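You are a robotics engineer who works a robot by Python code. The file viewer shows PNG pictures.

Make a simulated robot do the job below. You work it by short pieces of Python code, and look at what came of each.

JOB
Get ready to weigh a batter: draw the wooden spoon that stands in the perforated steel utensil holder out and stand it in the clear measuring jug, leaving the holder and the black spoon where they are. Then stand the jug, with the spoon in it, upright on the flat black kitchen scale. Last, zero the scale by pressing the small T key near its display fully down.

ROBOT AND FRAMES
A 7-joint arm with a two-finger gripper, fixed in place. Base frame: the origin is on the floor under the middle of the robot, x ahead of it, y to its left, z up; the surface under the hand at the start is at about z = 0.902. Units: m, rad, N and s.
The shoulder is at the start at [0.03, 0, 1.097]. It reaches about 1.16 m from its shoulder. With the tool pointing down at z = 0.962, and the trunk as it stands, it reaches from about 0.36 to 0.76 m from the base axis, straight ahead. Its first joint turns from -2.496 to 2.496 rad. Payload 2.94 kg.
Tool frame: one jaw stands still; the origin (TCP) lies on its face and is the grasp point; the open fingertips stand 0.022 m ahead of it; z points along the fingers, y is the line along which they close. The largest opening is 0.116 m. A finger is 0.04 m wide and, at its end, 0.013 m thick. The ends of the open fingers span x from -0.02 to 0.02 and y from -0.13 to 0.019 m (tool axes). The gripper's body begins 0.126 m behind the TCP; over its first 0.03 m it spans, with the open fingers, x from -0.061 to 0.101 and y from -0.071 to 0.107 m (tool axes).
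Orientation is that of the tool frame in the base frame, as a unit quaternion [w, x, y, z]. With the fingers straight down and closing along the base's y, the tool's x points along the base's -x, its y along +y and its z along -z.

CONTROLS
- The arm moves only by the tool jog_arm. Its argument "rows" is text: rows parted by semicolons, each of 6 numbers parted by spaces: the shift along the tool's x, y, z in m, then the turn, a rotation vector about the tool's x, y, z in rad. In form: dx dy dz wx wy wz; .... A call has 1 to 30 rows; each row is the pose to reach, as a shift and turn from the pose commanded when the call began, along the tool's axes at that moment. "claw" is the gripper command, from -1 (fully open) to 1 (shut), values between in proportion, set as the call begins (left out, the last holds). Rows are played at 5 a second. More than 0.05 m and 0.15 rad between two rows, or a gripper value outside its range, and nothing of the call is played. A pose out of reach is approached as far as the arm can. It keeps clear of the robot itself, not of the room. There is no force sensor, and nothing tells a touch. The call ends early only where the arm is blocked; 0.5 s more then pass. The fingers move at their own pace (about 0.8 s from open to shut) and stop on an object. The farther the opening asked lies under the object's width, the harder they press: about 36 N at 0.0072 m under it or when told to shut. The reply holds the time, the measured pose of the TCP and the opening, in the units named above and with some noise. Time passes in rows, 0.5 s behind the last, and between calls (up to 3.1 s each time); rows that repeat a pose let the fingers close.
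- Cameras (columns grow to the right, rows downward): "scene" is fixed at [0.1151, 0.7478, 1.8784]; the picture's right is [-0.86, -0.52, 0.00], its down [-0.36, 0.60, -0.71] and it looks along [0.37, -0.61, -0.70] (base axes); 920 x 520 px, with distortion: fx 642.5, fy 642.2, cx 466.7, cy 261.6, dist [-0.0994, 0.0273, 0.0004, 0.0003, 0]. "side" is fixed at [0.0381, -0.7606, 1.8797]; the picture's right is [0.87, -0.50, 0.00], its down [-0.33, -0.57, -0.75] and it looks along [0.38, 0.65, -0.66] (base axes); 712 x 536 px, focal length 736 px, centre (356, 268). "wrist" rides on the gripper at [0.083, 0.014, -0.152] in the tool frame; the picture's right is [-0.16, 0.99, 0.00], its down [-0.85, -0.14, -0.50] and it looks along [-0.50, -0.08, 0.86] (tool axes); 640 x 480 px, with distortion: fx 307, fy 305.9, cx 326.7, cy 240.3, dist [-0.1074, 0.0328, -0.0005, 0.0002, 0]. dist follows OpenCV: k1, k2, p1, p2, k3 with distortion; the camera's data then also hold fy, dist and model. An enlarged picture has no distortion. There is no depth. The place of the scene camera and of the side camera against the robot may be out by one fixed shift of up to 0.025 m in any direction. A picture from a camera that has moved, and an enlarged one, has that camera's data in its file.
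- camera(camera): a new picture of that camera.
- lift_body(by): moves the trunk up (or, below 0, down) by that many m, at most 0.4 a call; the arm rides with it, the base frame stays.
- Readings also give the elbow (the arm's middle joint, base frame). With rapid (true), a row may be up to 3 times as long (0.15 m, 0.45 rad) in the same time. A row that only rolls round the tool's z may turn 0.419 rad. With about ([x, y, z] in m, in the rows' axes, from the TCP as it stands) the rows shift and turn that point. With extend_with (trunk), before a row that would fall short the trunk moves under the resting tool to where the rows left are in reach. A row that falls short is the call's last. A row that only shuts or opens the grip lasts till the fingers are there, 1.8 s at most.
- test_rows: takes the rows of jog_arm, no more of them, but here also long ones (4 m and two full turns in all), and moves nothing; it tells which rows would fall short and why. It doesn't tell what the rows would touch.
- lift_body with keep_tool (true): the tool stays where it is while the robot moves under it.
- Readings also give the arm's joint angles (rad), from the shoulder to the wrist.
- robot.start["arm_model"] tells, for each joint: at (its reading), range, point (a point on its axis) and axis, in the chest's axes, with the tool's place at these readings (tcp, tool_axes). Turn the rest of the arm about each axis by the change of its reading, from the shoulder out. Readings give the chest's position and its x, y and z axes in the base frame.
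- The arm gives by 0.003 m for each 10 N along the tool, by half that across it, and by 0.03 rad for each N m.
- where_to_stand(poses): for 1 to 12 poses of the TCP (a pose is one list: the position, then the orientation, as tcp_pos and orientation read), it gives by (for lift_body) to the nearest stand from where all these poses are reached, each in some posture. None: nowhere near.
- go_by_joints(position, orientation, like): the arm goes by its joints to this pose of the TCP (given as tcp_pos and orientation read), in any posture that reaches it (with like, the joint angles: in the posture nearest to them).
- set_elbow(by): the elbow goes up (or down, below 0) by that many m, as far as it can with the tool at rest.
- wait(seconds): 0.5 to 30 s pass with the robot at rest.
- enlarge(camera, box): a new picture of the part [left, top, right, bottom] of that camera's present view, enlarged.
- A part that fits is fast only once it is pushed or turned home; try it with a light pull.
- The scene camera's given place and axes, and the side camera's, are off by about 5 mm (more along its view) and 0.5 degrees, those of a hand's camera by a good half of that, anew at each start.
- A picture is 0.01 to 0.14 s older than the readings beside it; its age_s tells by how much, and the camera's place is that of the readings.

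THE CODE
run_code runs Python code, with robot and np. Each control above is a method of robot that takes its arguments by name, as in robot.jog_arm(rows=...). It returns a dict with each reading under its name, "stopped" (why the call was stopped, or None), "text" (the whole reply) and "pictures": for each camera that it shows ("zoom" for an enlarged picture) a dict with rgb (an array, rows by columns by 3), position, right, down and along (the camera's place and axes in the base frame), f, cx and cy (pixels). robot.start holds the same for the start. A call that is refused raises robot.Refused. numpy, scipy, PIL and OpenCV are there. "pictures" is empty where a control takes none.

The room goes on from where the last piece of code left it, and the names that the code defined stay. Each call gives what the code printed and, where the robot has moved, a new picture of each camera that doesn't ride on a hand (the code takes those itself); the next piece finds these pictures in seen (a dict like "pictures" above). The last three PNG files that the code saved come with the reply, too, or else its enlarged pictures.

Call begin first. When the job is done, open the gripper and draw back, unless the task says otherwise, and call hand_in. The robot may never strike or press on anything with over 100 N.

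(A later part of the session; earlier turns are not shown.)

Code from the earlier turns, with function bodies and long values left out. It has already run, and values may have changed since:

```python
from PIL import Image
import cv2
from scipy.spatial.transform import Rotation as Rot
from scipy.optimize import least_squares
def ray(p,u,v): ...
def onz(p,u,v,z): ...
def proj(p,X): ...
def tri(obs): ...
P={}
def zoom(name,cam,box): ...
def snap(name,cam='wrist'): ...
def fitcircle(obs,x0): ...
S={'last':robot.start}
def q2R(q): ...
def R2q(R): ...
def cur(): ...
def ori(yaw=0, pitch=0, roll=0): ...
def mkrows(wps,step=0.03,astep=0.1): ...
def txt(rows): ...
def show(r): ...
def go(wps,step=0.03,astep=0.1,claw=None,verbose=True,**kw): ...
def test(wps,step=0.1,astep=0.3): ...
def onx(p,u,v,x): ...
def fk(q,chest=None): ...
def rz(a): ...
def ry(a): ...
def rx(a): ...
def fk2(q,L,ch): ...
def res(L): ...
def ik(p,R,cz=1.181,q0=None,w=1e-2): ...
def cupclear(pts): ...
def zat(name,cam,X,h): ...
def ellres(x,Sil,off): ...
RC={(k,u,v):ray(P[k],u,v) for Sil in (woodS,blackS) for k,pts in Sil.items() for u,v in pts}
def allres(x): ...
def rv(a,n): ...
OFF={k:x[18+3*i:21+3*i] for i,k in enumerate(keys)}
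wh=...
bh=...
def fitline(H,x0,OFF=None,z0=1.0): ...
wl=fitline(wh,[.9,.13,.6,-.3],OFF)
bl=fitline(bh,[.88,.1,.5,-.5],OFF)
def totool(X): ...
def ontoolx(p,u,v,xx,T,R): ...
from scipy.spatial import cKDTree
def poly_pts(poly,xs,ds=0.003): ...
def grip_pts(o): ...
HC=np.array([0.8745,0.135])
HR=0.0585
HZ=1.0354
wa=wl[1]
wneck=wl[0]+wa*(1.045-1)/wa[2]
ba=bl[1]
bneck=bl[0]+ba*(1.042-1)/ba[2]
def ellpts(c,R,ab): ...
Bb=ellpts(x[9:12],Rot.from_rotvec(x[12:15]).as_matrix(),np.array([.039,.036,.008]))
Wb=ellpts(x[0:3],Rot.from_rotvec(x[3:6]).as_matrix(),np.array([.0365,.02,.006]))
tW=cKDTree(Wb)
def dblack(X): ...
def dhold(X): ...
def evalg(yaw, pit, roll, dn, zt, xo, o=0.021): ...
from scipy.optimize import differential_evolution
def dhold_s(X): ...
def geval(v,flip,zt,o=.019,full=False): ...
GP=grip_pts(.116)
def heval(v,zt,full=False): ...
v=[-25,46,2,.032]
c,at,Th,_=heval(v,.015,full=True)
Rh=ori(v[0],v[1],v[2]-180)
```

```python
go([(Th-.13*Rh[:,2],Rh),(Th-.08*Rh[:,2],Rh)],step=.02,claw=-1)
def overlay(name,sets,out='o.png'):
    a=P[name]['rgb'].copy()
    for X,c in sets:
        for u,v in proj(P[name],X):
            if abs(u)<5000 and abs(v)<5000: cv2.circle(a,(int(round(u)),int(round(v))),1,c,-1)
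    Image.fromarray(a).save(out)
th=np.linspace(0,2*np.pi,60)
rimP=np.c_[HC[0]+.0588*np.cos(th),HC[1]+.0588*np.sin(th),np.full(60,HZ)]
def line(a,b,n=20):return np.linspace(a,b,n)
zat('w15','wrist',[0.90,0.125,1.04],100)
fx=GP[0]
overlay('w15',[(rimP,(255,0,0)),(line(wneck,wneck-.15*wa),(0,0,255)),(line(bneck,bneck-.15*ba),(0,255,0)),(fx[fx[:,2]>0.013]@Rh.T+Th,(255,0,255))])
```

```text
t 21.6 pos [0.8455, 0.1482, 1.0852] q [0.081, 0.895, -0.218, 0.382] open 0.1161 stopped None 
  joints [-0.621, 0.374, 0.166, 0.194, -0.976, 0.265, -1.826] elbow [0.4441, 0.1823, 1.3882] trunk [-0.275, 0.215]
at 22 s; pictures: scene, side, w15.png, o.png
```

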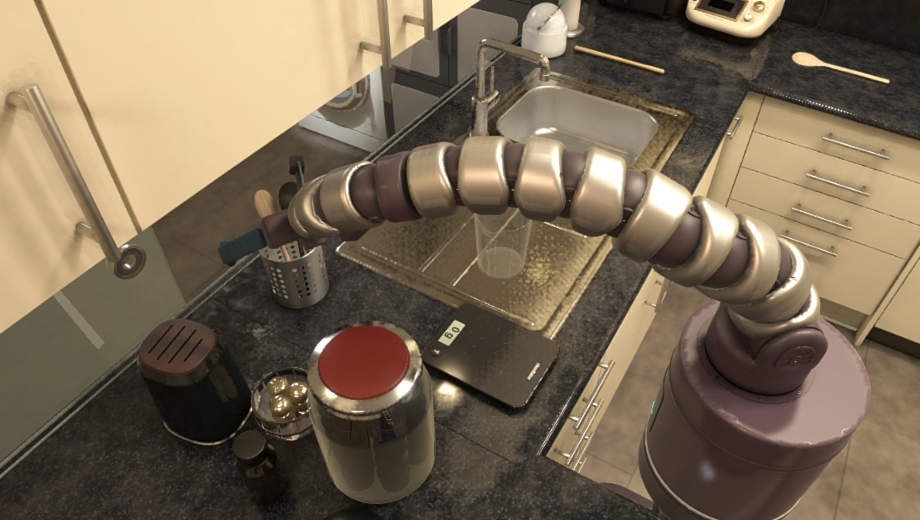

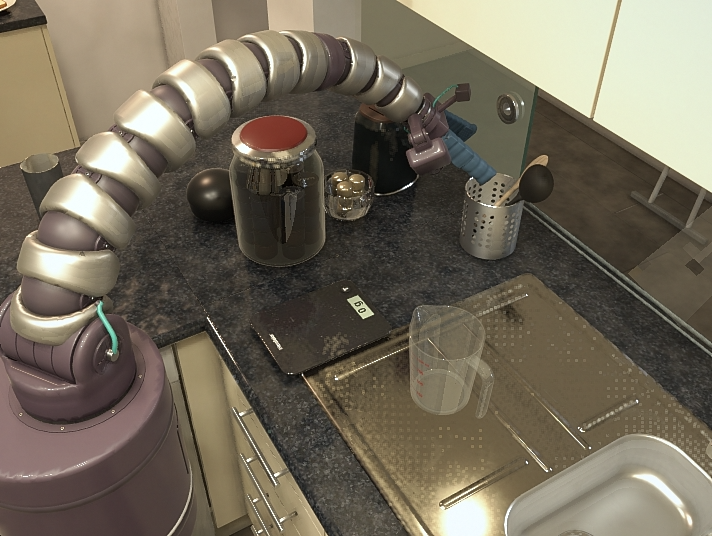

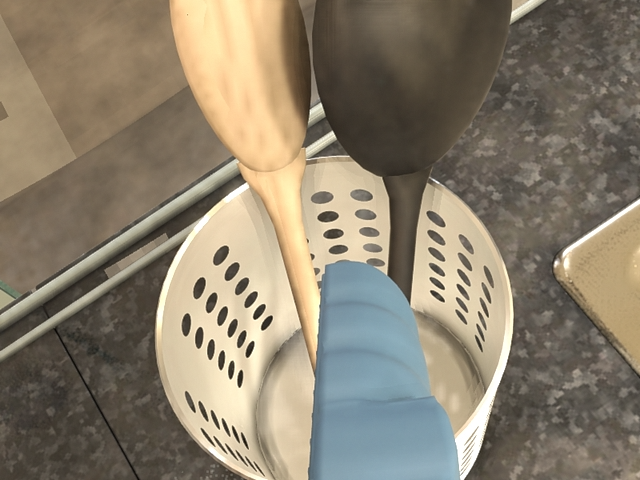

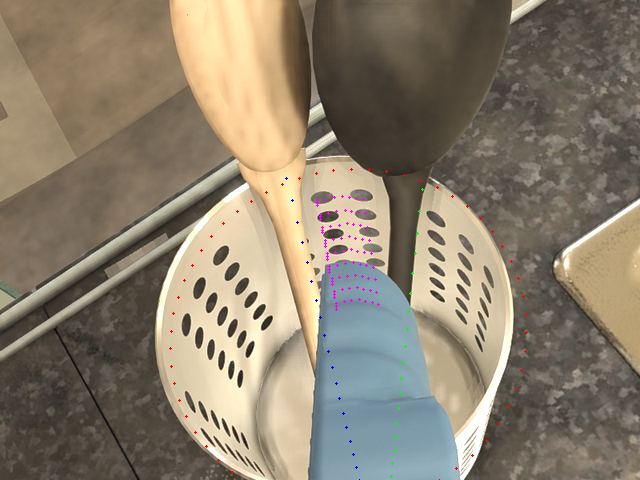

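```python
CR=np.array([[0.1638*-1,0.9865,-0.001],[-0.8531,-0.1422,-0.5021],[-0.4955,-0.0813,0.8648]])
RIM={'w9':[(100,110),(112,60),(160,20),(230,5),(330,3),(420,35),(470,85),(485,135),(460,185),(400,225),(290,242),(170,205),(115,160)],
'w8':[(163,160),(175,105),(230,42),(290,8),(490,5),(535,45),(547,90),(525,160),(450,220),(380,247),(280,256),(180,205)],
'w1':[(246,262),(265,220),(320,187),(380,182),(425,200),(435,225),(410,265),(350,294)],
'w15':[(157,330),(168,268),(200,217),(240,186),(325,157),(345,157),(440,184),(480,222),(505,270),(513,315),(500,375),(470,420),(165,385),(195,440),(230,473)],
'w12':[(406,80),(420,59),(460,49),(520,61),(575,87),(625,122),(420,140),(440,165),(500,209),(570,238),(625,249)]}
whh=dict(wh);bhh=dict(bh)
for k in ('c2','s4'):whh.pop(k);bhh.pop(k)
whh['w15']=[(284,205),(296,255),(308,305)];bhh['w15']=[(404,210),(401,260)]
whh['w12']=[(570,98),(530,128),(490,159)];bhh['w12']=[(490,72),(455,91)]
NECK={'w9':((357,256),(232,244)),'w8':((323,275),(217,241)),'w15':((274,163),(407,173)),'w12':((447,193),(404,117))}
def corr(p,h,e=np.zeros(6)):
    A=np.array([p['right'],p['down'],p['along']]).T
    A2=A@Rot.from_rotvec(h[3:]+e[3:]).as_matrix()
    return dict(p,position=np.array(p['position'])+A@(h[:3]+e[:3]),right=A2[:,0],down=A2[:,1],along=A2[:,2])
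vk=['w1','w6','w8','w9','w12','w15']
T12,R12=np.array([0.7286,0.0818,1.1607]),q2R([0.397,-0.289,0.838,-0.238])
def bres(x):
    h=x[:6];c=x[6:9];rr=x[9];r=[]
    for i,k in enumerate(vk):
        e=x[18+6*i:24+6*i];p=corr(P[k],h,e);r+=list(e/np.array([.0007]*3+[.0015]*3))
        for u,v in RIM.get(k,[]):
            o,d=ray(p,u,v);X=o+d*(c[2]-o[2])/d[2];rad=X[:2]-c[:2];n=np.linalg.norm(rad);t=np.array([-rad[1],rad[0],0])/n
            m=np.cross(t,d);m/=np.linalg.norm(m);r.append((n-rr)*abs(m[:2]@rad/n)/.0008)
        for H,l in ((whh,x[10:14]),(bhh,x[14:18])):
            for u,v in H.get(k,[]):
                o,d=ray(p,u,v);n=np.cross([l[2],l[3],1],d);n/=np.linalg.norm(n);r.append((o-[l[0],l[1],1])@n/.0006)
    p=corr(P['w12'],h)
    r.append((ontoolx(p,310,200,0.02,T12,R12)[1]+0.0003)/.0007)
    return np.r_[r,h/np.array([.003]*3+[.005]*3)]
x0=np.r_[np.zeros(6),HC,HZ,.0588,wl[0][:2],wa[:2]/wa[2],bl[0][:2],ba[:2]/ba[2],np.zeros(36)]
s=least_squares(bres,x0,x_scale=.001);xb=s.x;print(s.cost,len(s.fun),np.abs(s.fun).max());print(xb[:6],xb[6:10],xb[10:14],xb[14:18]);print(xb[18:].reshape(-1,6))
print(np.sqrt(np.diag(np.linalg.inv(s.jac.T@s.jac)))[:18])
```

```text
36.2295452152625 136 2.4208789780252373
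[ 0.002   0.0025  0.0008  0.0015 -0.0038 -0.0004] [0.8773 0.1358 1.036  0.0591] [ 0.8986  0.1372  0.685  -0.3383] [ 0.877   0.1111  0.5751 -0.5728]
[[-0.0001  0.0003  0.0001 -0.0003 -0.0007  0.0004]
 [-0.0004 -0.0002  0.      0.0004 -0.0008 -0.0007]
 [ 0.0007 -0.0002  0.0002  0.      0.0008  0.0004]
 [ 0.0006 -0.0001  0.0001  0.0004  0.0007 -0.0002]
 [-0.0001  0.0003 -0.     -0.0004 -0.0001  0.0003]
 [ 0.0011  0.0001 -0.0002 -0.0001  0.0012  0.0001]]
[0.0007 0.0014 0.0013 0.0029 0.0024 0.0022 0.0014 0.0006 0.0013 0.0003
 0.0024 0.0009 0.0339 0.0106 0.0023 0.0013 0.0505 0.0297]
at 22 s; pictures: none, as the robot has not moved
```

```python
HE=xb[:6].copy()
def zoom(name,cam,box):
    r=robot.enlarge(camera=cam,box=box);p=r['pictures']['zoom']
    if cam=='wrist':p=corr(p,HE)
    P[name]=p;Image.fromarray(p['rgb']).save(name+'.png');return p
def snap(name,cam='wrist'):
    r=robot.camera(camera=cam);p=r['pictures'][cam]
    if cam=='wrist':p=corr(p,HE)
    P[name]=p;Image.fromarray(p['rgb']).save(name+'.png');return p
for k in list(P):
    if k.startswith('w') and not P[k].get('cal'): P[k]=dict(corr(P[k],HE),cal=True)
sh=np.r_[xb[6:8]-HC,xb[8]-HZ];HC=xb[6:8].copy();HZ=xb[8];HR=xb[9]-.0003
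wa=np.r_[xb[12:14],1];wa/=np.linalg.norm(wa);wneck=np.r_[xb[10:12],1]+wa*.046/wa[2]
ba=np.r_[(xb[16:18]+bl[1][:2]/bl[1][2])/2,1];ba/=np.linalg.norm(ba);bneck=np.r_[xb[14:16],1]+ba*.043/ba[2]
Bb=Bb+sh;Wb=Wb+sh;tB=cKDTree(Bb);tW=cKDTree(Wb)
v=[-27,45,1,.032];c,at,Th,_=heval(v,.015,full=True);Rh=ori(v[0],v[1],v[2]-180);print(c,at,Th)
go([(Th-.07*Rh[:,2],Rh),(Th-.03*Rh[:,2],Rh)],step=.01)
print(Th-.03*Rh[:,2],R2q(Rh))
rimP=np.c_[HC[0]+.0591*np.cos(th),HC[1]+.0591*np.sin(th),np.full(60,HZ)]
zat('w16','wrist',[0.90,0.125,1.04],100)
overlay('w16',[(rimP,(255,0,0)),(line(wneck,wneck-.15*wa),(0,0,255)),(line(bneck,bneck-.15*ba),(0,255,0)),(fx[fx[:,2]>0.013]@Rh.T+Th,(255,0,255))])
zat('s7','side',[0.90,0.125,1.05],45)
```

```text
[0.0043 0.0051 0.0112] [ 0.9909 -0.0249 -0.1326] [0.8993 0.1275 1.0311]
t 24.0 pos [0.8795, 0.1381, 1.0517] q [0.086, 0.895, -0.223, 0.376] open 0.1161 stopped None 
  joints [-0.557, 0.442, 0.133, 0.117, -0.784, 0.288, -1.997] elbow [0.4738, 0.182, 1.3388] trunk [-0.275, 0.215]
[0.8804 0.1371 1.0523] [0.08608504159045612, 0.8964363619895671, -0.2235066878108653, 0.3728752807858087]
at 24 s; pictures: scene, side, w16.png, o.png, s7.png
```

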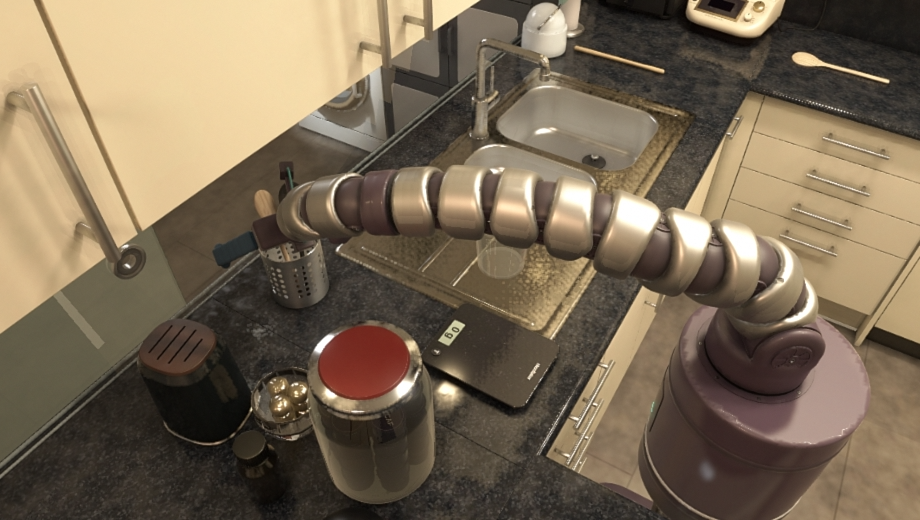

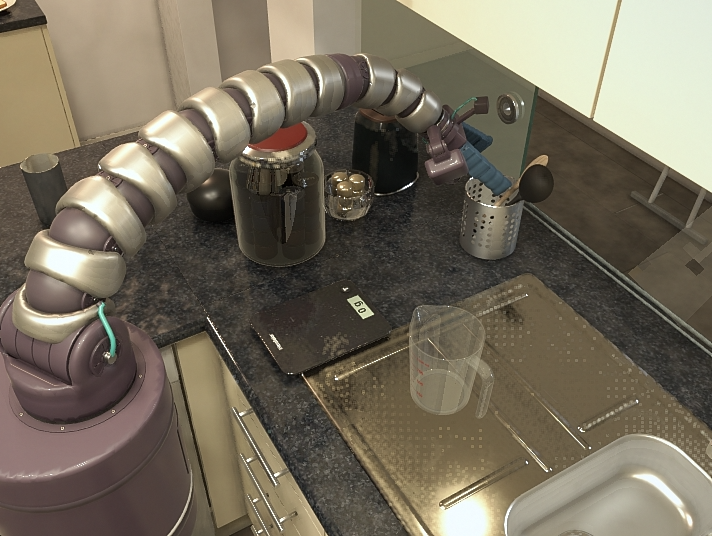

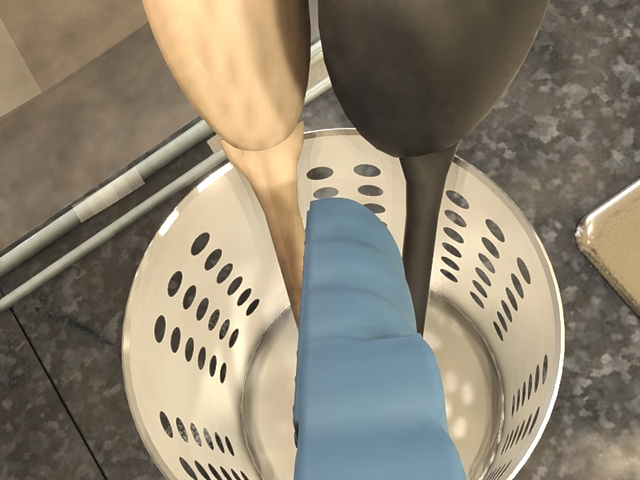

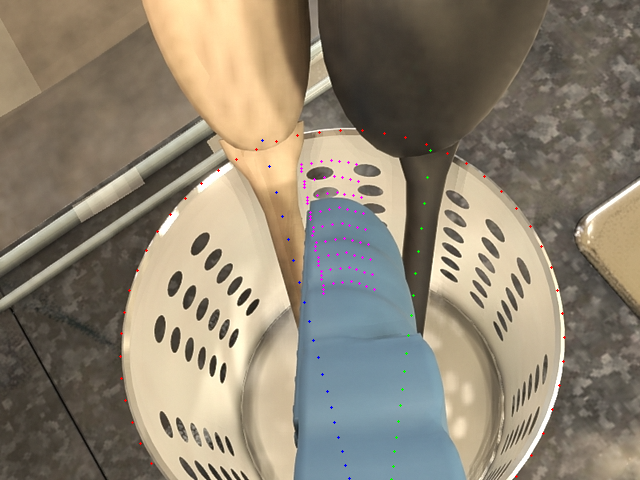

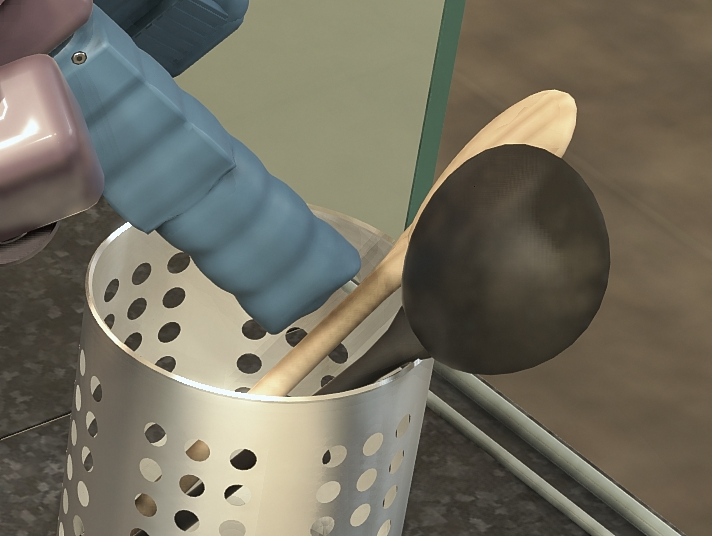

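```python
Th2=Th+.0015*Rh[:,1]
go([(Th2-.02*Rh[:,2],Rh),(Th2,Rh)],step=.005);print(Th2)
zat('w17','wrist',[0.90,0.125,1.04],100)
zat('s8','side',[0.90,0.125,1.05],45)
# clearance along the sideways push
for d in (0,.01,.02,.03):
    Tt=Th2+d*np.array([0.22,0.975,0]);print(d,dhold_s(fx@Rh.T+Tt).min())
```

```text
t 26.6 pos [0.8984, 0.1265, 1.0316] q [0.085, 0.898, -0.223, 0.369] open 0.1161 stopped None 
  joints [-0.485, 0.48, 0.098, 0.068, -0.682, 0.305, -2.089] elbow [0.4916, 0.1768, 1.308] trunk [-0.275, 0.215]
[0.8986 0.1262 1.0311]
0 0.004121799852134407
0.01 0.0057039153155862415
0.02 0.005020501065158979
0.03 0.0025008982434915755
at 27 s; pictures: scene, side, w17.png, s8.png
```

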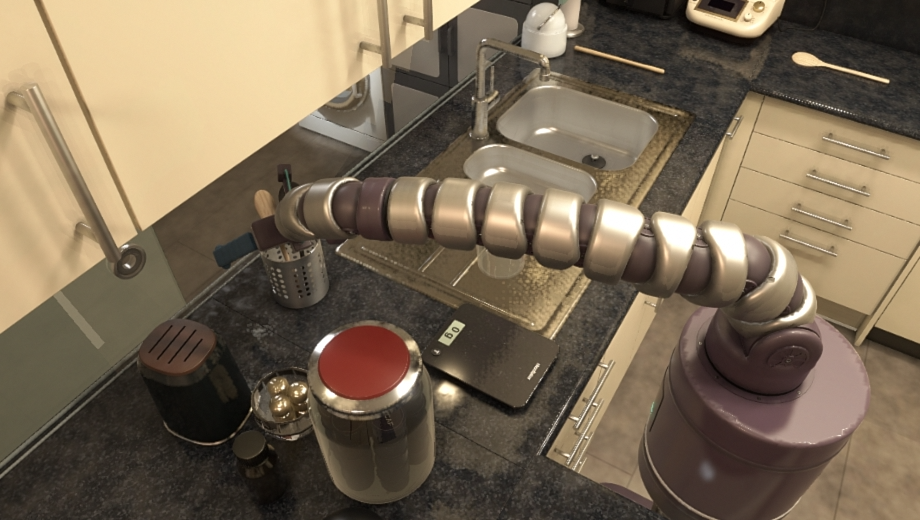

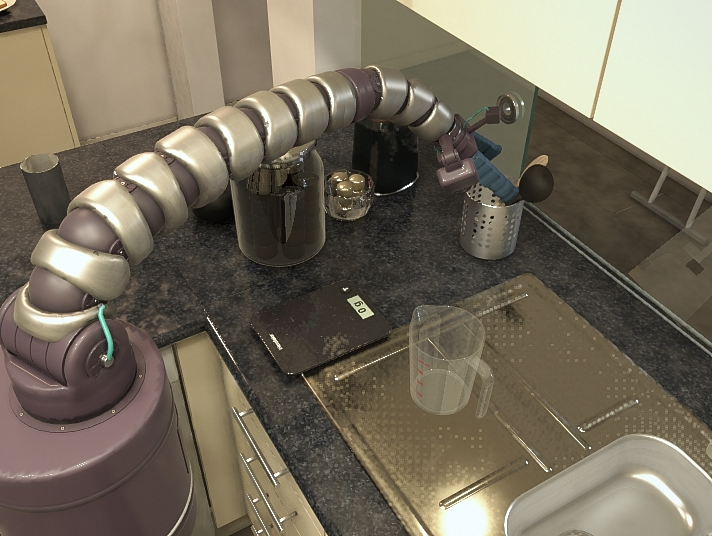

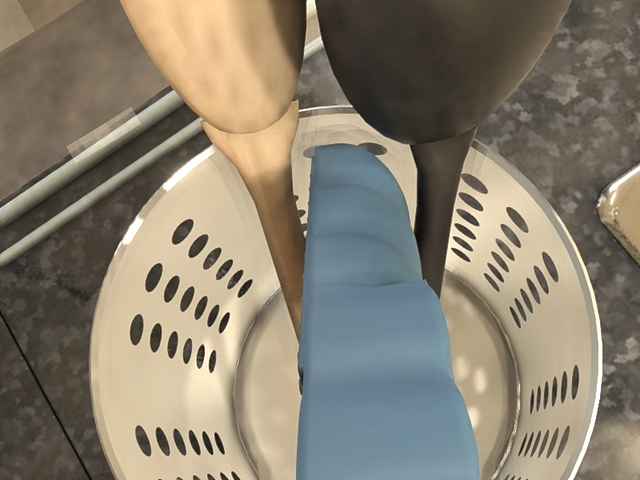

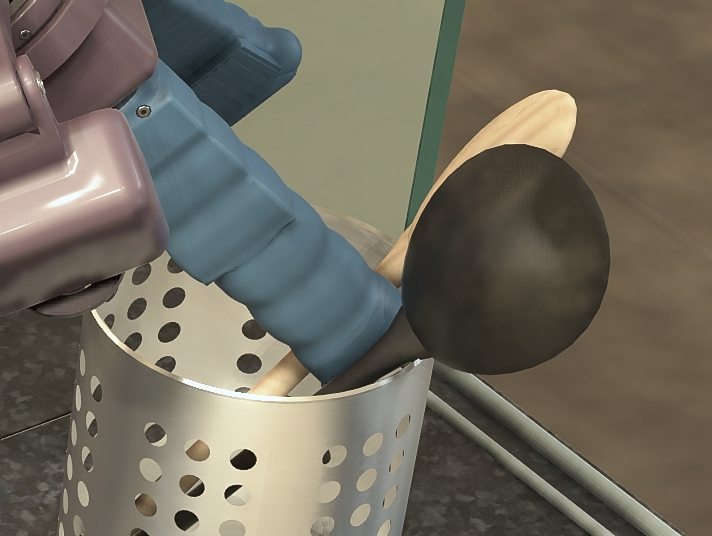

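```python
Tp=Th2+.029*np.array([0.15,0.989,0])
print(dhold_s(fx@Rh.T+Tp).min())
go([(Tp,Rh)],step=.002)
zat('w18','wrist',[0.915,0.14,1.05],130)
zat('s9','side',[0.90,0.125,1.05],45)
```

```text
0.004802579409753163
t 30.0 pos [0.903, 0.1552, 1.0301] q [0.085, 0.897, -0.221, 0.373] open 0.1161 stopped None 
  joints [-0.501, 0.518, 0.082, 0.012, -0.639, 0.344, -2.128] elbow [0.49, 0.1984, 1.2808] trunk [-0.275, 0.215]
at 30 s; pictures: scene, side, w18.png, s9.png
```

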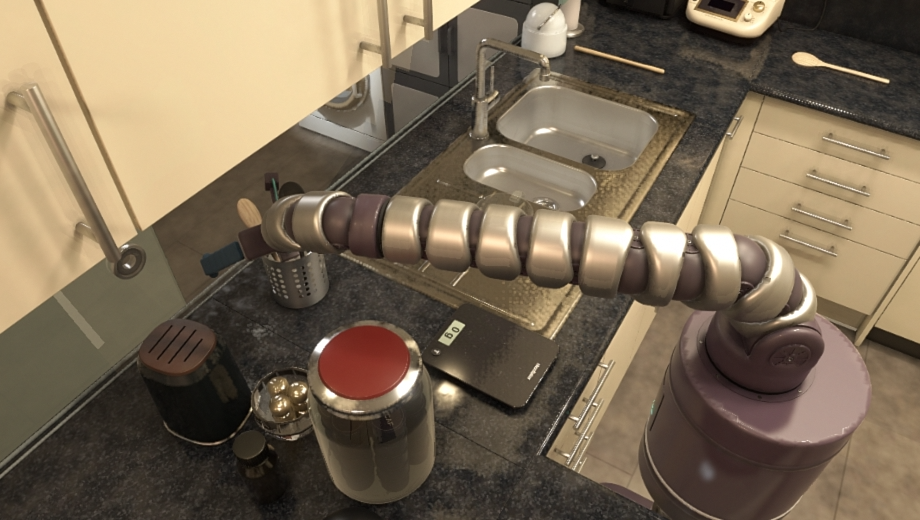

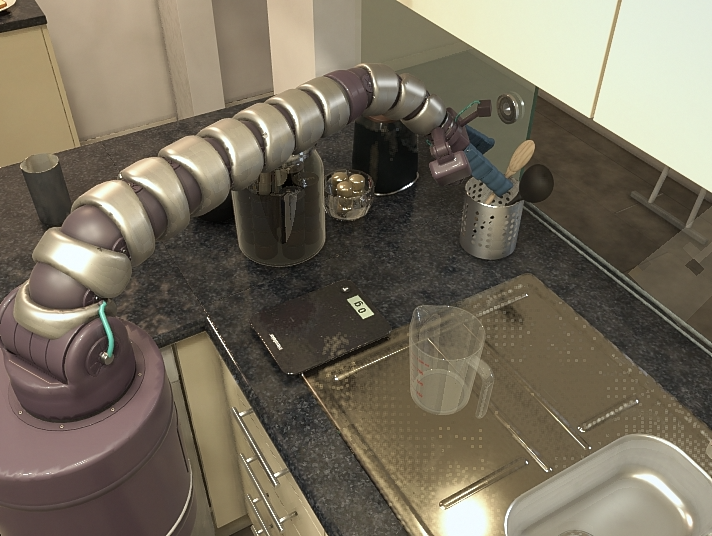

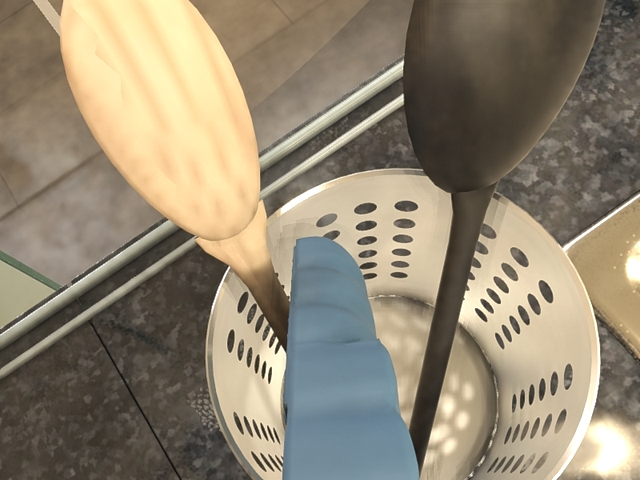

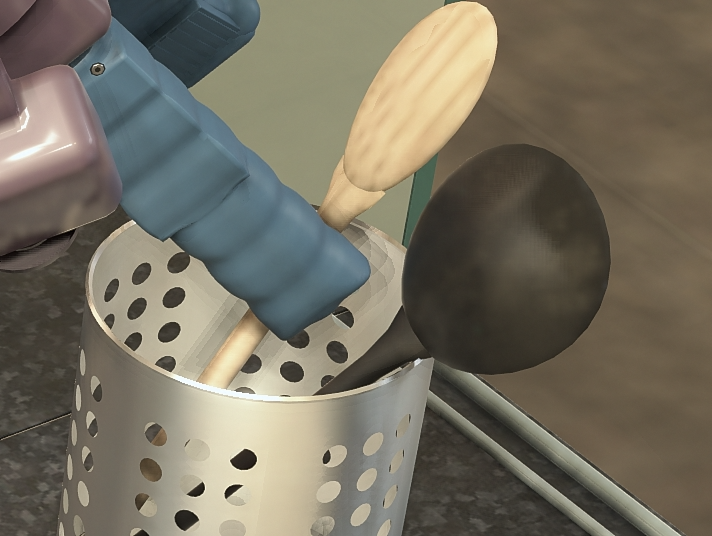

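```python
Tq=Tp+np.array([0,-.006,0])
go([(Tq,Rh)],step=.002)
zat('w19','wrist',[0.915,0.14,1.05],130)
go([(Tq-.03*Rh[:,2],Rh),(Tq-.08*Rh[:,2]+[0,0,.02],ori(-20,52,-180))],step=.01)
zat('w20','wrist',[0.925,0.145,1.05],110)
zat('s10','side',[0.91,0.14,1.05],45)
```

```text
t 31.3 pos [0.9022, 0.149, 1.0319] q [0.088, 0.896, -0.223, 0.374] open 0.1161 stopped None 
  joints [-0.51, 0.511, 0.093, 0.024, -0.656, 0.335, -2.112] elbow [0.4886, 0.1966, 1.2868] trunk [-0.275, 0.215]
t 33.8 pos [0.8541, 0.1731, 1.1085] q [0.076, 0.883, -0.158, 0.435] open 0.1161 stopped None 
  joints [-0.689, 0.358, 0.199, 0.222, -1.237, 0.232, -1.696] elbow [0.4343, 0.1894, 1.3946] trunk [-0.275, 0.215]
at 34 s; pictures: scene, side, w19.png, w20.png, s10.png
```

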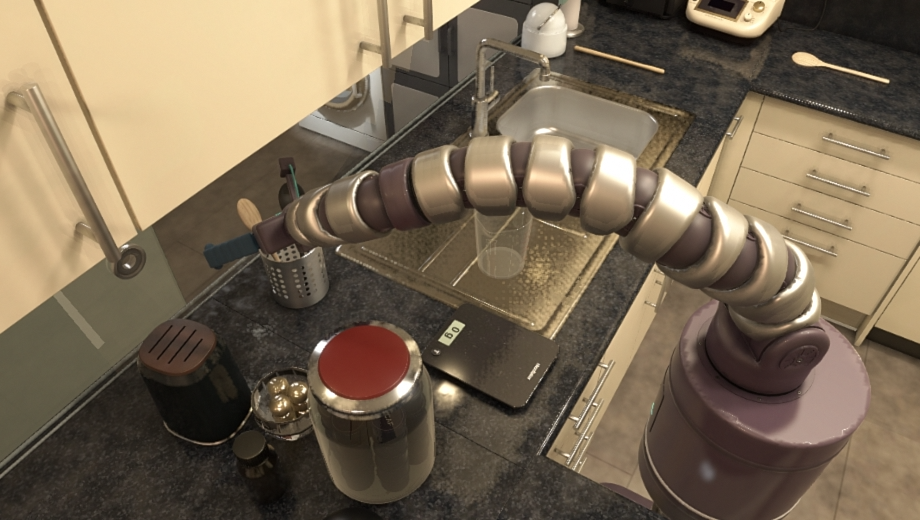

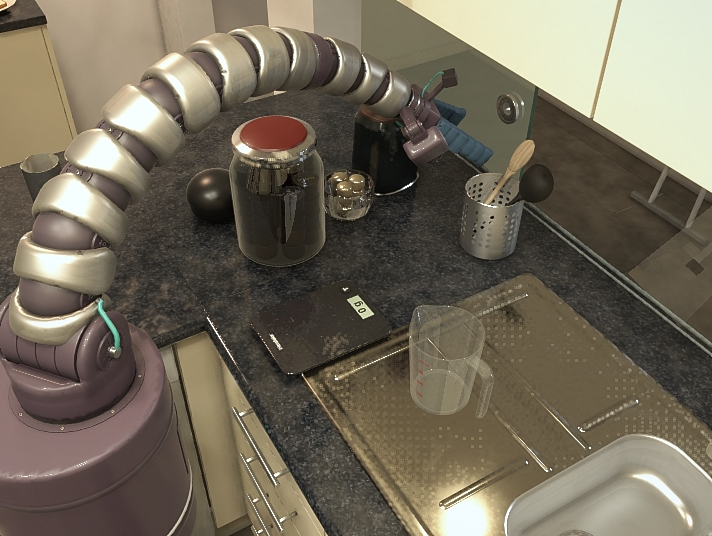

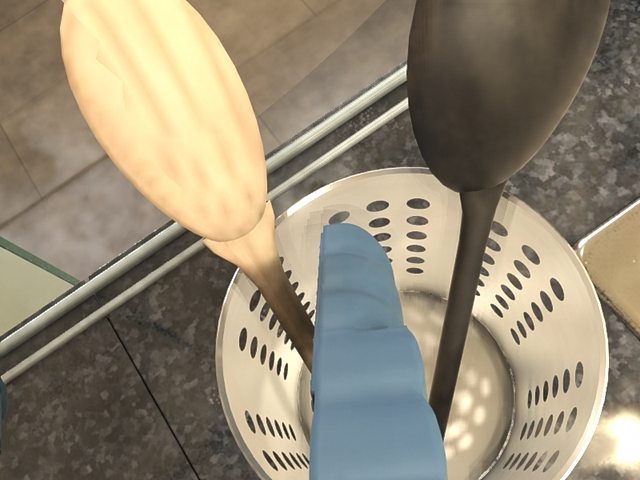

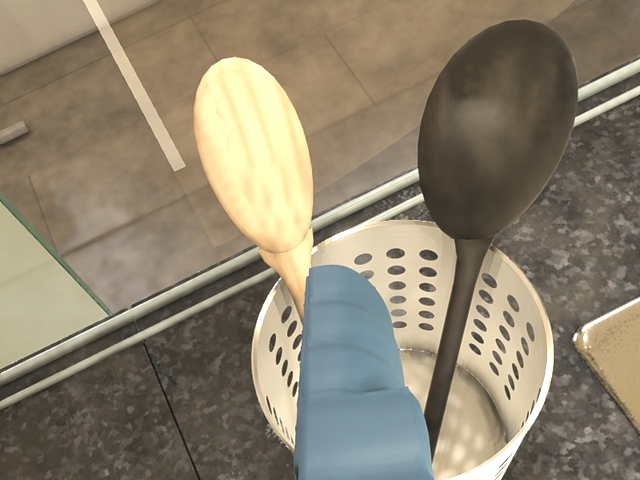

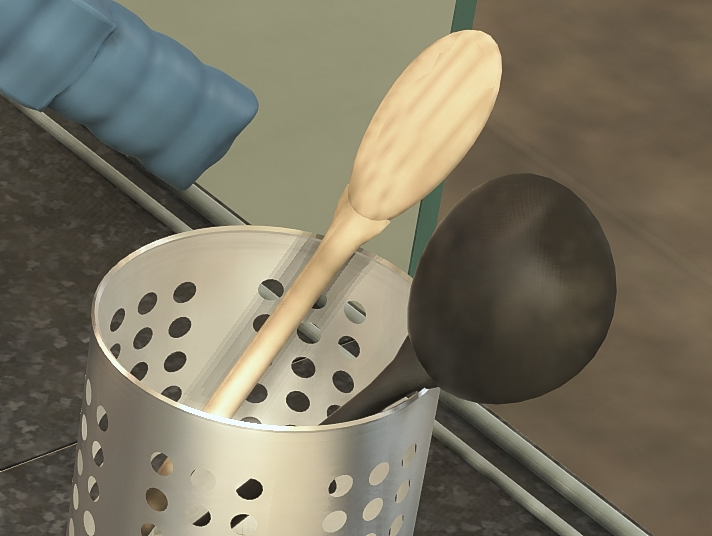

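```python
go([([0.86,0.12,1.14],ori(0,58,-180))],step=.015)
zat('w21','wrist',[0.935,0.145,1.06],100)
zat('c5','scene',[0.93,0.14,1.06],45)
```

```text
t 35.3 pos [0.8586, 0.1217, 1.1371] q [0.003, 0.876, -0.002, 0.483] open 0.1161 stopped None 
  joints [-0.602, 0.274, 0.353, 0.318, -2.077, 0.106, -1.417] elbow [0.4218, 0.0596, 1.4276] trunk [-0.275, 0.215]
at 35 s; pictures: scene, side, w21.png, c5.png
```

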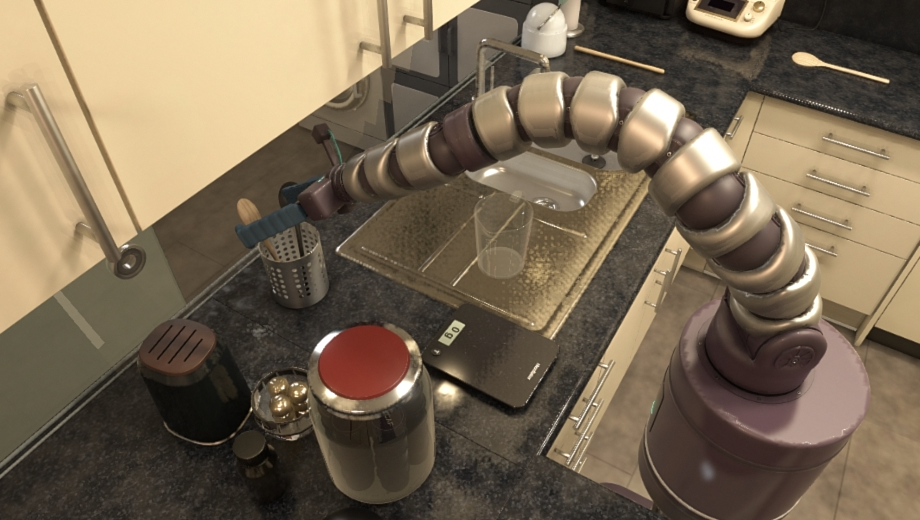

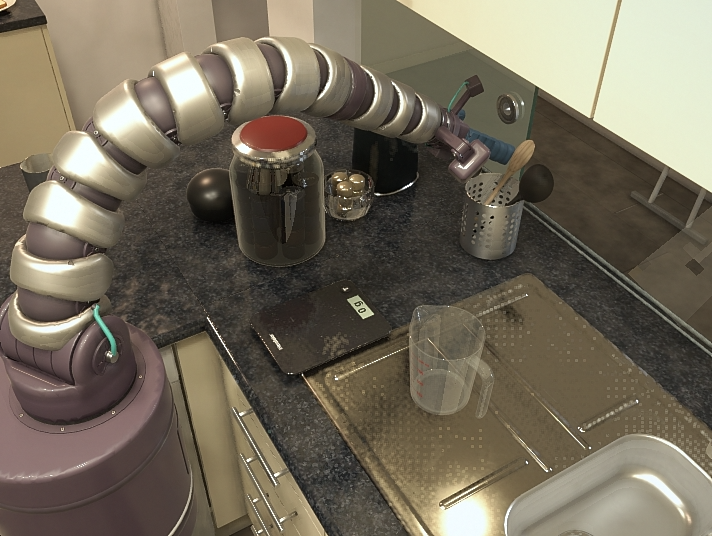

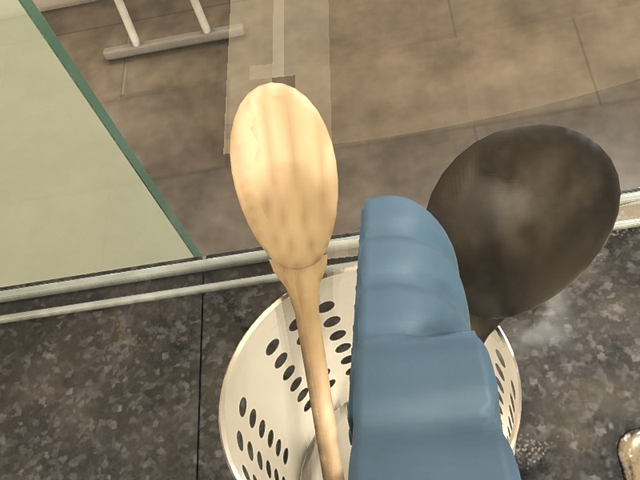

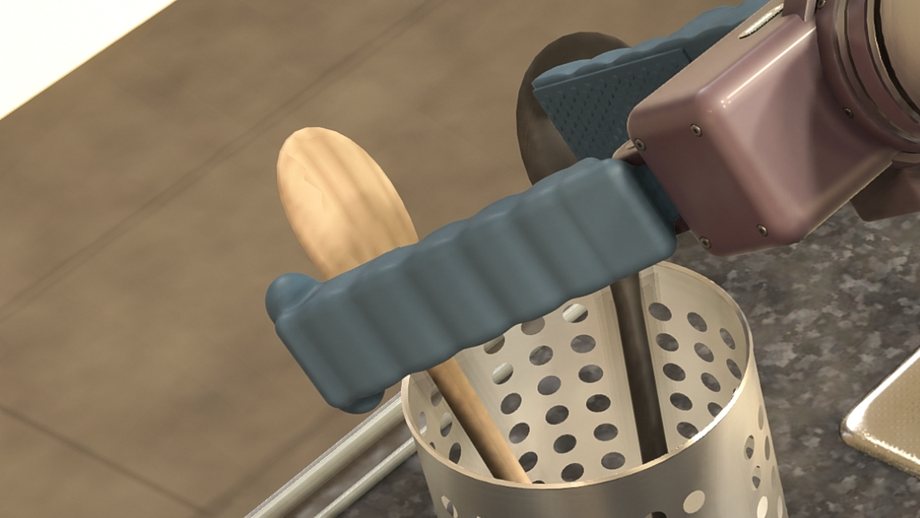

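```python
Q={k:P[k] for k in ('w19','w20','w21')}
Q['s10']=dict(P['s10'],position=P['s10']['position']+OFF['s4']+sh);Q['c5']=dict(P['c5'],position=P['c5']['position']+OFF['c2']+sh)
Lc,e=tri([(Q['w19'],205,241),(Q['w20'],259,249),(Q['w21'],270,261),(Q['s10'],349,184)]);print(Lc,e)
Rc,e=tri([(Q['w19'],271,202),(Q['w20'],313,228),(Q['w21'],327,255),(Q['s10'],390,221)]);print(Rc,e,Lc-Rc)
tip,e=tri([(Q['w20'],230,58),(Q['w21'],273,83),(Q['s10'],484,32),(Q['c5'],300,129)]);print(tip,e)
hl=fitline({'w21':[(307,315),(317,380),(332,470)],'w19':[(268,280),(295,335)],'s10':[(222,405),(275,332),(330,255)],'c5':[(448,378),(480,428),(510,475)]},[.9,.16,.6,0],{k:Q[k]['position']-P[k]['position'] for k in Q});print(hl)
Sil={'w21':[(231,160),(238,110),(255,89),(275,83),(300,93),(322,122),(336,170),(336,215),(325,252),(268,252),(245,215)],
'w20':[(194,125),(202,78),(232,58),(262,66),(292,105),(310,160),(313,205),(245,237),(212,185)],
's10':[(352,175),(375,112),(410,65),(445,38),(475,30),(497,45),(501,85),(480,135),(440,183),(405,210)],
'c5':[(277,175),(285,142),(310,127),(345,138),(380,170),(405,210),(295,230),(315,263)]}
for k,pts in Sil.items():
    for u,v in pts:RC[(k,u,v)]=ray(Q[k],u,v)
ks=list(Sil);sg={'w21':.001,'w20':.001,'s10':.003,'c5':.003}
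def f2(x):
    off={k:x[9+3*i:12+3*i] for i,k in enumerate(ks)}
    return np.r_[ellres(x[:9],Sil,off),np.concatenate([off[k]/sg[k]*.0005 for k in ks])]
s=least_squares(f2,np.r_[.95,.17,1.075,rv([.55,0,.83],[-.8,0,.55]),.036,.02,.005,np.zeros(12)]);xw=s.x
Rw=Rot.from_rotvec(xw[3:6]).as_matrix();print(xw[:3],xw[6:9],'\n',Rw.T,np.abs(s.fun).max(),xw[9:].reshape(-1,3))
```

```text
[0.9322 0.1678 1.0554] [0.0003, 0.0009, 0.0003, 0.0003]
[0.9313 0.1447 1.0539] [0.0005, 0.0013, 0.0007, 0.0003] [0.0009 0.0231 0.0014]
[0.9661 0.1504 1.1134] [0.0018, 0.0011, 0.0009, 0.0013]
(array([0.8975, 0.1621, 1.    ]), array([ 0.5479, -0.0663,  0.8339]), np.float64(0.002097999375201672))
[0.9486 0.154  1.0823] [0.0357 0.0197 0.008 ] 
 [[ 0.5515 -0.0722  0.831 ]
 [ 0.0091  0.9967  0.0805]
 [-0.8341 -0.0369  0.5504]] 0.000682899480282977 [[-0.0007  0.0003 -0.0003]
 [ 0.0009 -0.0003  0.0003]
 [-0.0004  0.0006  0.0002]
 [-0.0011 -0.0007 -0.0002]]
at 35 s; pictures: none, as the robot has not moved
```

```python
bc=xw[:3].copy();a_,w_,n_=Rw.T
GP=grip_pts(.06)
def gpose(az,sk,zt=-.011,gap=.002):
    Rg=np.c_[a_,-w_,-n_];Rg=Rg@Rot.from_euler('xy',[az,sk],degrees=True).as_matrix()
    return bc-Rg@np.array([0,-.0197-gap,zt]),Rg
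for az in (-6,-3,0,3,6):
    Tg,Rg=gpose(az,4);X=np.vstack(GP)@Rg.T+Tg
    print(az,Tg,Rg[:,2],np.linalg.det(Rg),'hold',dhold_s(X).min(),'black',dblack(X),'maxx',X[:,0].max())
```

```text
-6 [0.9559 0.1316 1.0763] [ 0.8648 -0.0726 -0.4968] 1.0 hold 0.025591653055479672 black 0.00791642125217032 maxx 0.9907943592921767
-3 [0.957  0.1321 1.0757] [ 0.8689 -0.0205 -0.4946] 1.0000000000000002 hold 0.025626539160301668 black 0.006494112662450641 maxx 0.9884020064004057
0 [0.958  0.1327 1.0752] [ 0.8706  0.0317 -0.491 ] 1.0 hold 0.025696875082555578 black 0.0049645849240271345 maxx 0.9869654297242906
3 [0.9589 0.1333 1.0747] [ 0.8698  0.0839 -0.4862] 1.0 hold 0.025697421089337723 black 0.003242892035989203 maxx 0.9882136443054419
6 [0.9599 0.134  1.0742] [ 0.8667  0.1358 -0.4799] 0.9999999999999998 hold 0.025734994508545397 black 0.0015555522628144327 maxx 0.9894618298348345
at 35 s; pictures: none, as the robot has not moved
```

```python
Tg,Rg=gpose(-3,4)
go([(Tg-.11*Rg[:,2],Rg),(Tg-.05*Rg[:,2],Rg)],step=.008,claw=-0.05);print(Tg-.05*Rg[:,2])
zat('w22','wrist',bc-[0.01,0.01,0.01],100)
ell=bc+np.outer(np.cos(th),a_)*.0357+np.outer(np.sin(th),w_)*.0197
overlay('w22',[(rimP,(255,0,0)),(ell,(0,0,255)),(fx[(fx[:,2]>-0.02)&(fx[:,0]>.019)]@Rg.T+Tg,(255,0,255))])
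```

```text
t 37.8 pos [0.9159, 0.1326, 1.1016] q [-0.016, 0.865, -0.034, 0.501] open 0.0612 stopped None 
  joints [-0.59, 0.358, 0.298, 0.244, -1.93, 0.065, -1.34] elbow [0.4596, 0.1, 1.3696] trunk [-0.275, 0.215]
[0.9135 0.1331 1.1004]
at 38 s; pictures: scene, side, w22.png, o.png
```

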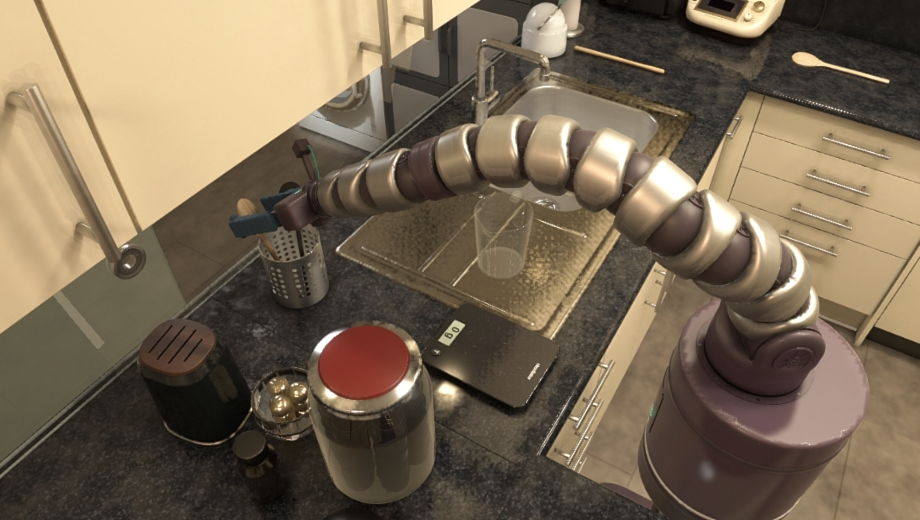

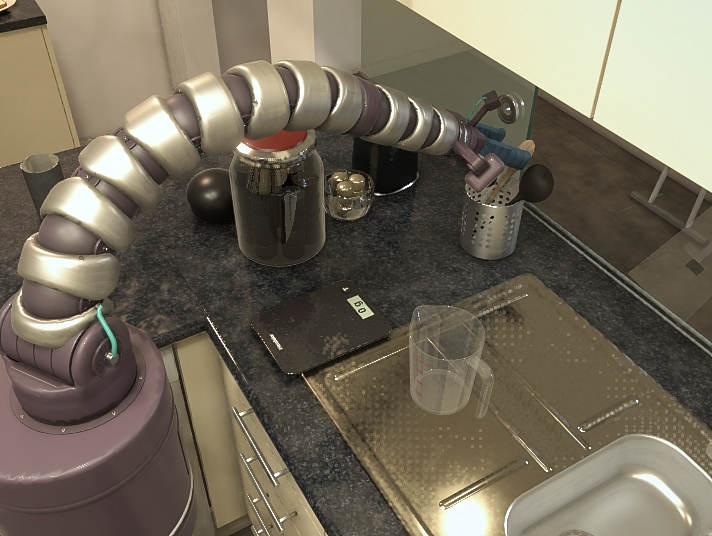

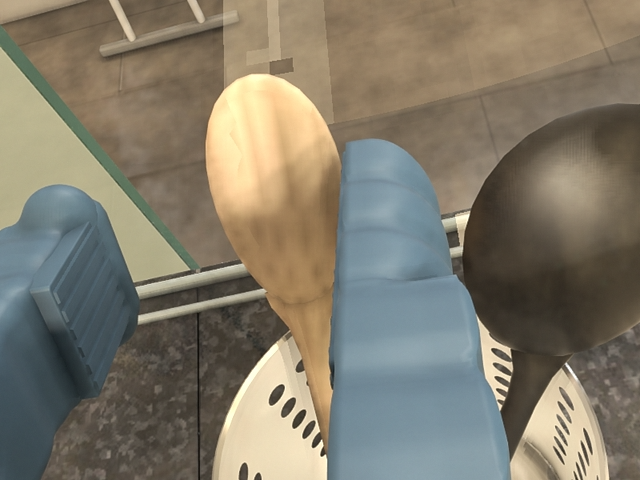

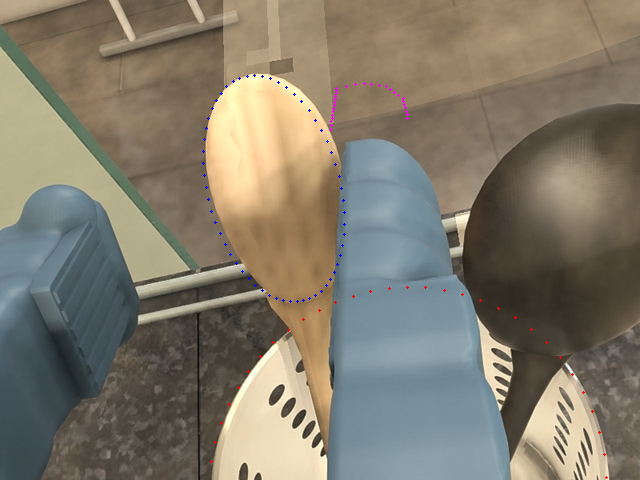

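```python
go([(Tg+.001*Rg[:,1],Rg)],step=.005);print(Tg)
zat('w23','wrist',bc-[0.0,0.0,0.01],110)
zat('s11','side',[0.93,0.14,1.07],45)
```

```text
t 40.1 pos [0.9547, 0.1317, 1.0774] q [-0.01, 0.863, -0.038, 0.503] open 0.0612 stopped None 
  joints [-0.269, 0.417, 0.042, 0.201, -1.379, 0.068, -1.621] elbow [0.4905, 0.1035, 1.3347] trunk [-0.275, 0.215]
[0.957  0.1321 1.0757]
at 40 s; pictures: scene, side, w23.png, s11.png
```

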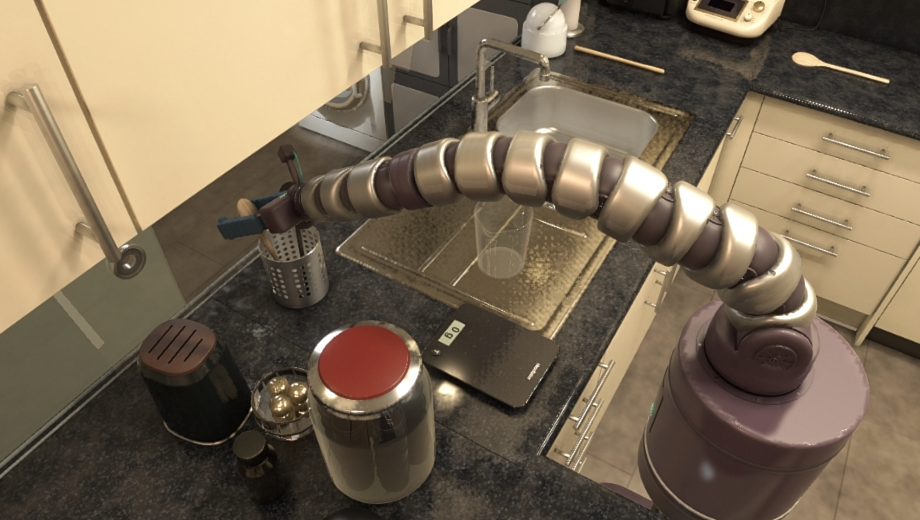

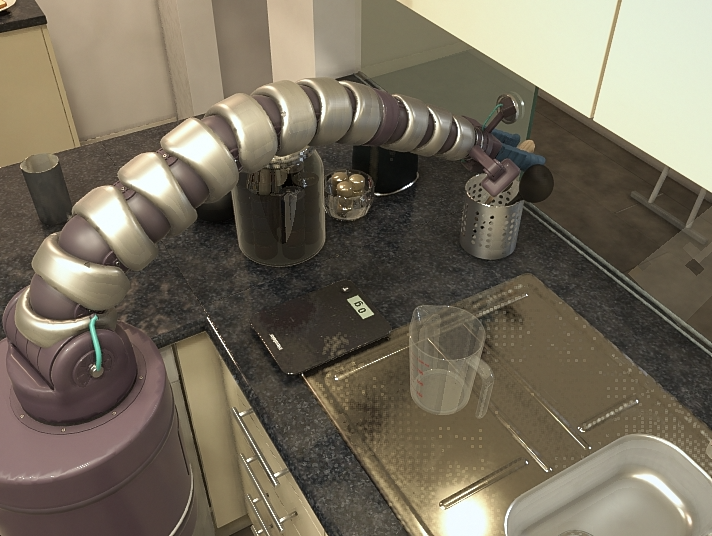

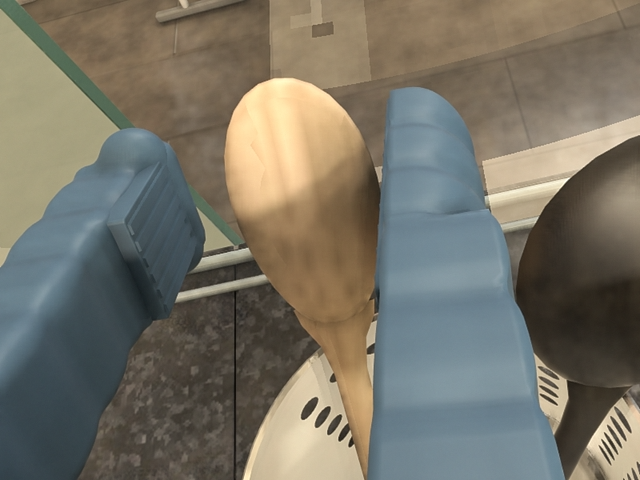

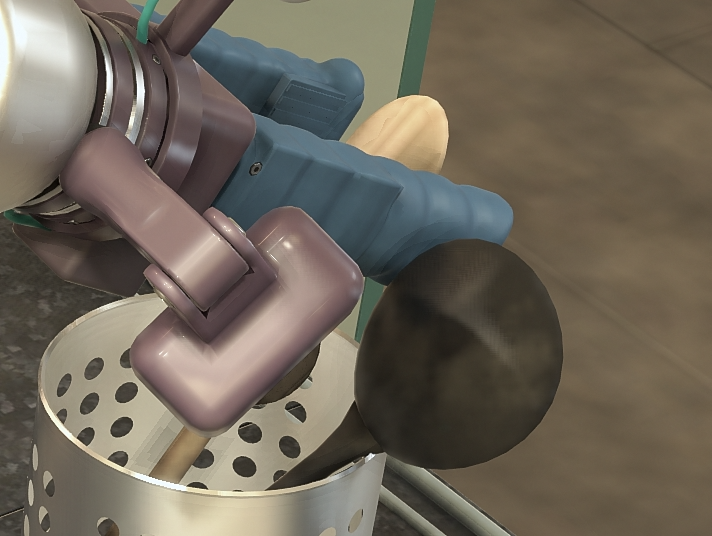

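```python
def claw(c,n=3):
    r=robot.jog_arm(rows='; '.join(['0 0 0 0 0 0']*n),claw=c);S['last']=r;show(r);return r
go([(Tg+.0005*Rg[:,1]+.001*Rg[:,2],Rg)],step=.002)
claw(0.24);claw(0.42)
zat('w24','wrist',bc-[0.0,0.0,0.01],110)
zat('s12','side',[0.93,0.14,1.07],45)
```

```text
t 41.2 pos [0.9586, 0.1312, 1.0744] q [-0.01, 0.863, -0.038, 0.504] open 0.0612 stopped None 
  joints [-0.257, 0.422, 0.035, 0.194, -1.339, 0.068, -1.655] elbow [0.4926, 0.0995, 1.3301] trunk [-0.275, 0.215]
t 42.2 pos [0.9575, 0.1321, 1.0746] q [-0.008, 0.864, -0.041, 0.503] open 0.0443 stopped None 
  joints [-0.255, 0.422, 0.03, 0.192, -1.316, 0.072, -1.669] elbow [0.4965, 0.1035, 1.3304] trunk [-0.275, 0.215]
t 43.2 pos [0.9588, 0.1312, 1.0736] q [-0.007, 0.864, -0.041, 0.502] open 0.035 stopped None 
  joints [-0.251, 0.424, 0.026, 0.19, -1.299, 0.073, -1.684] elbow [0.493, 0.102, 1.3261] trunk [-0.275, 0.215]
at 43 s; pictures: scene, side, w24.png, s12.png
```

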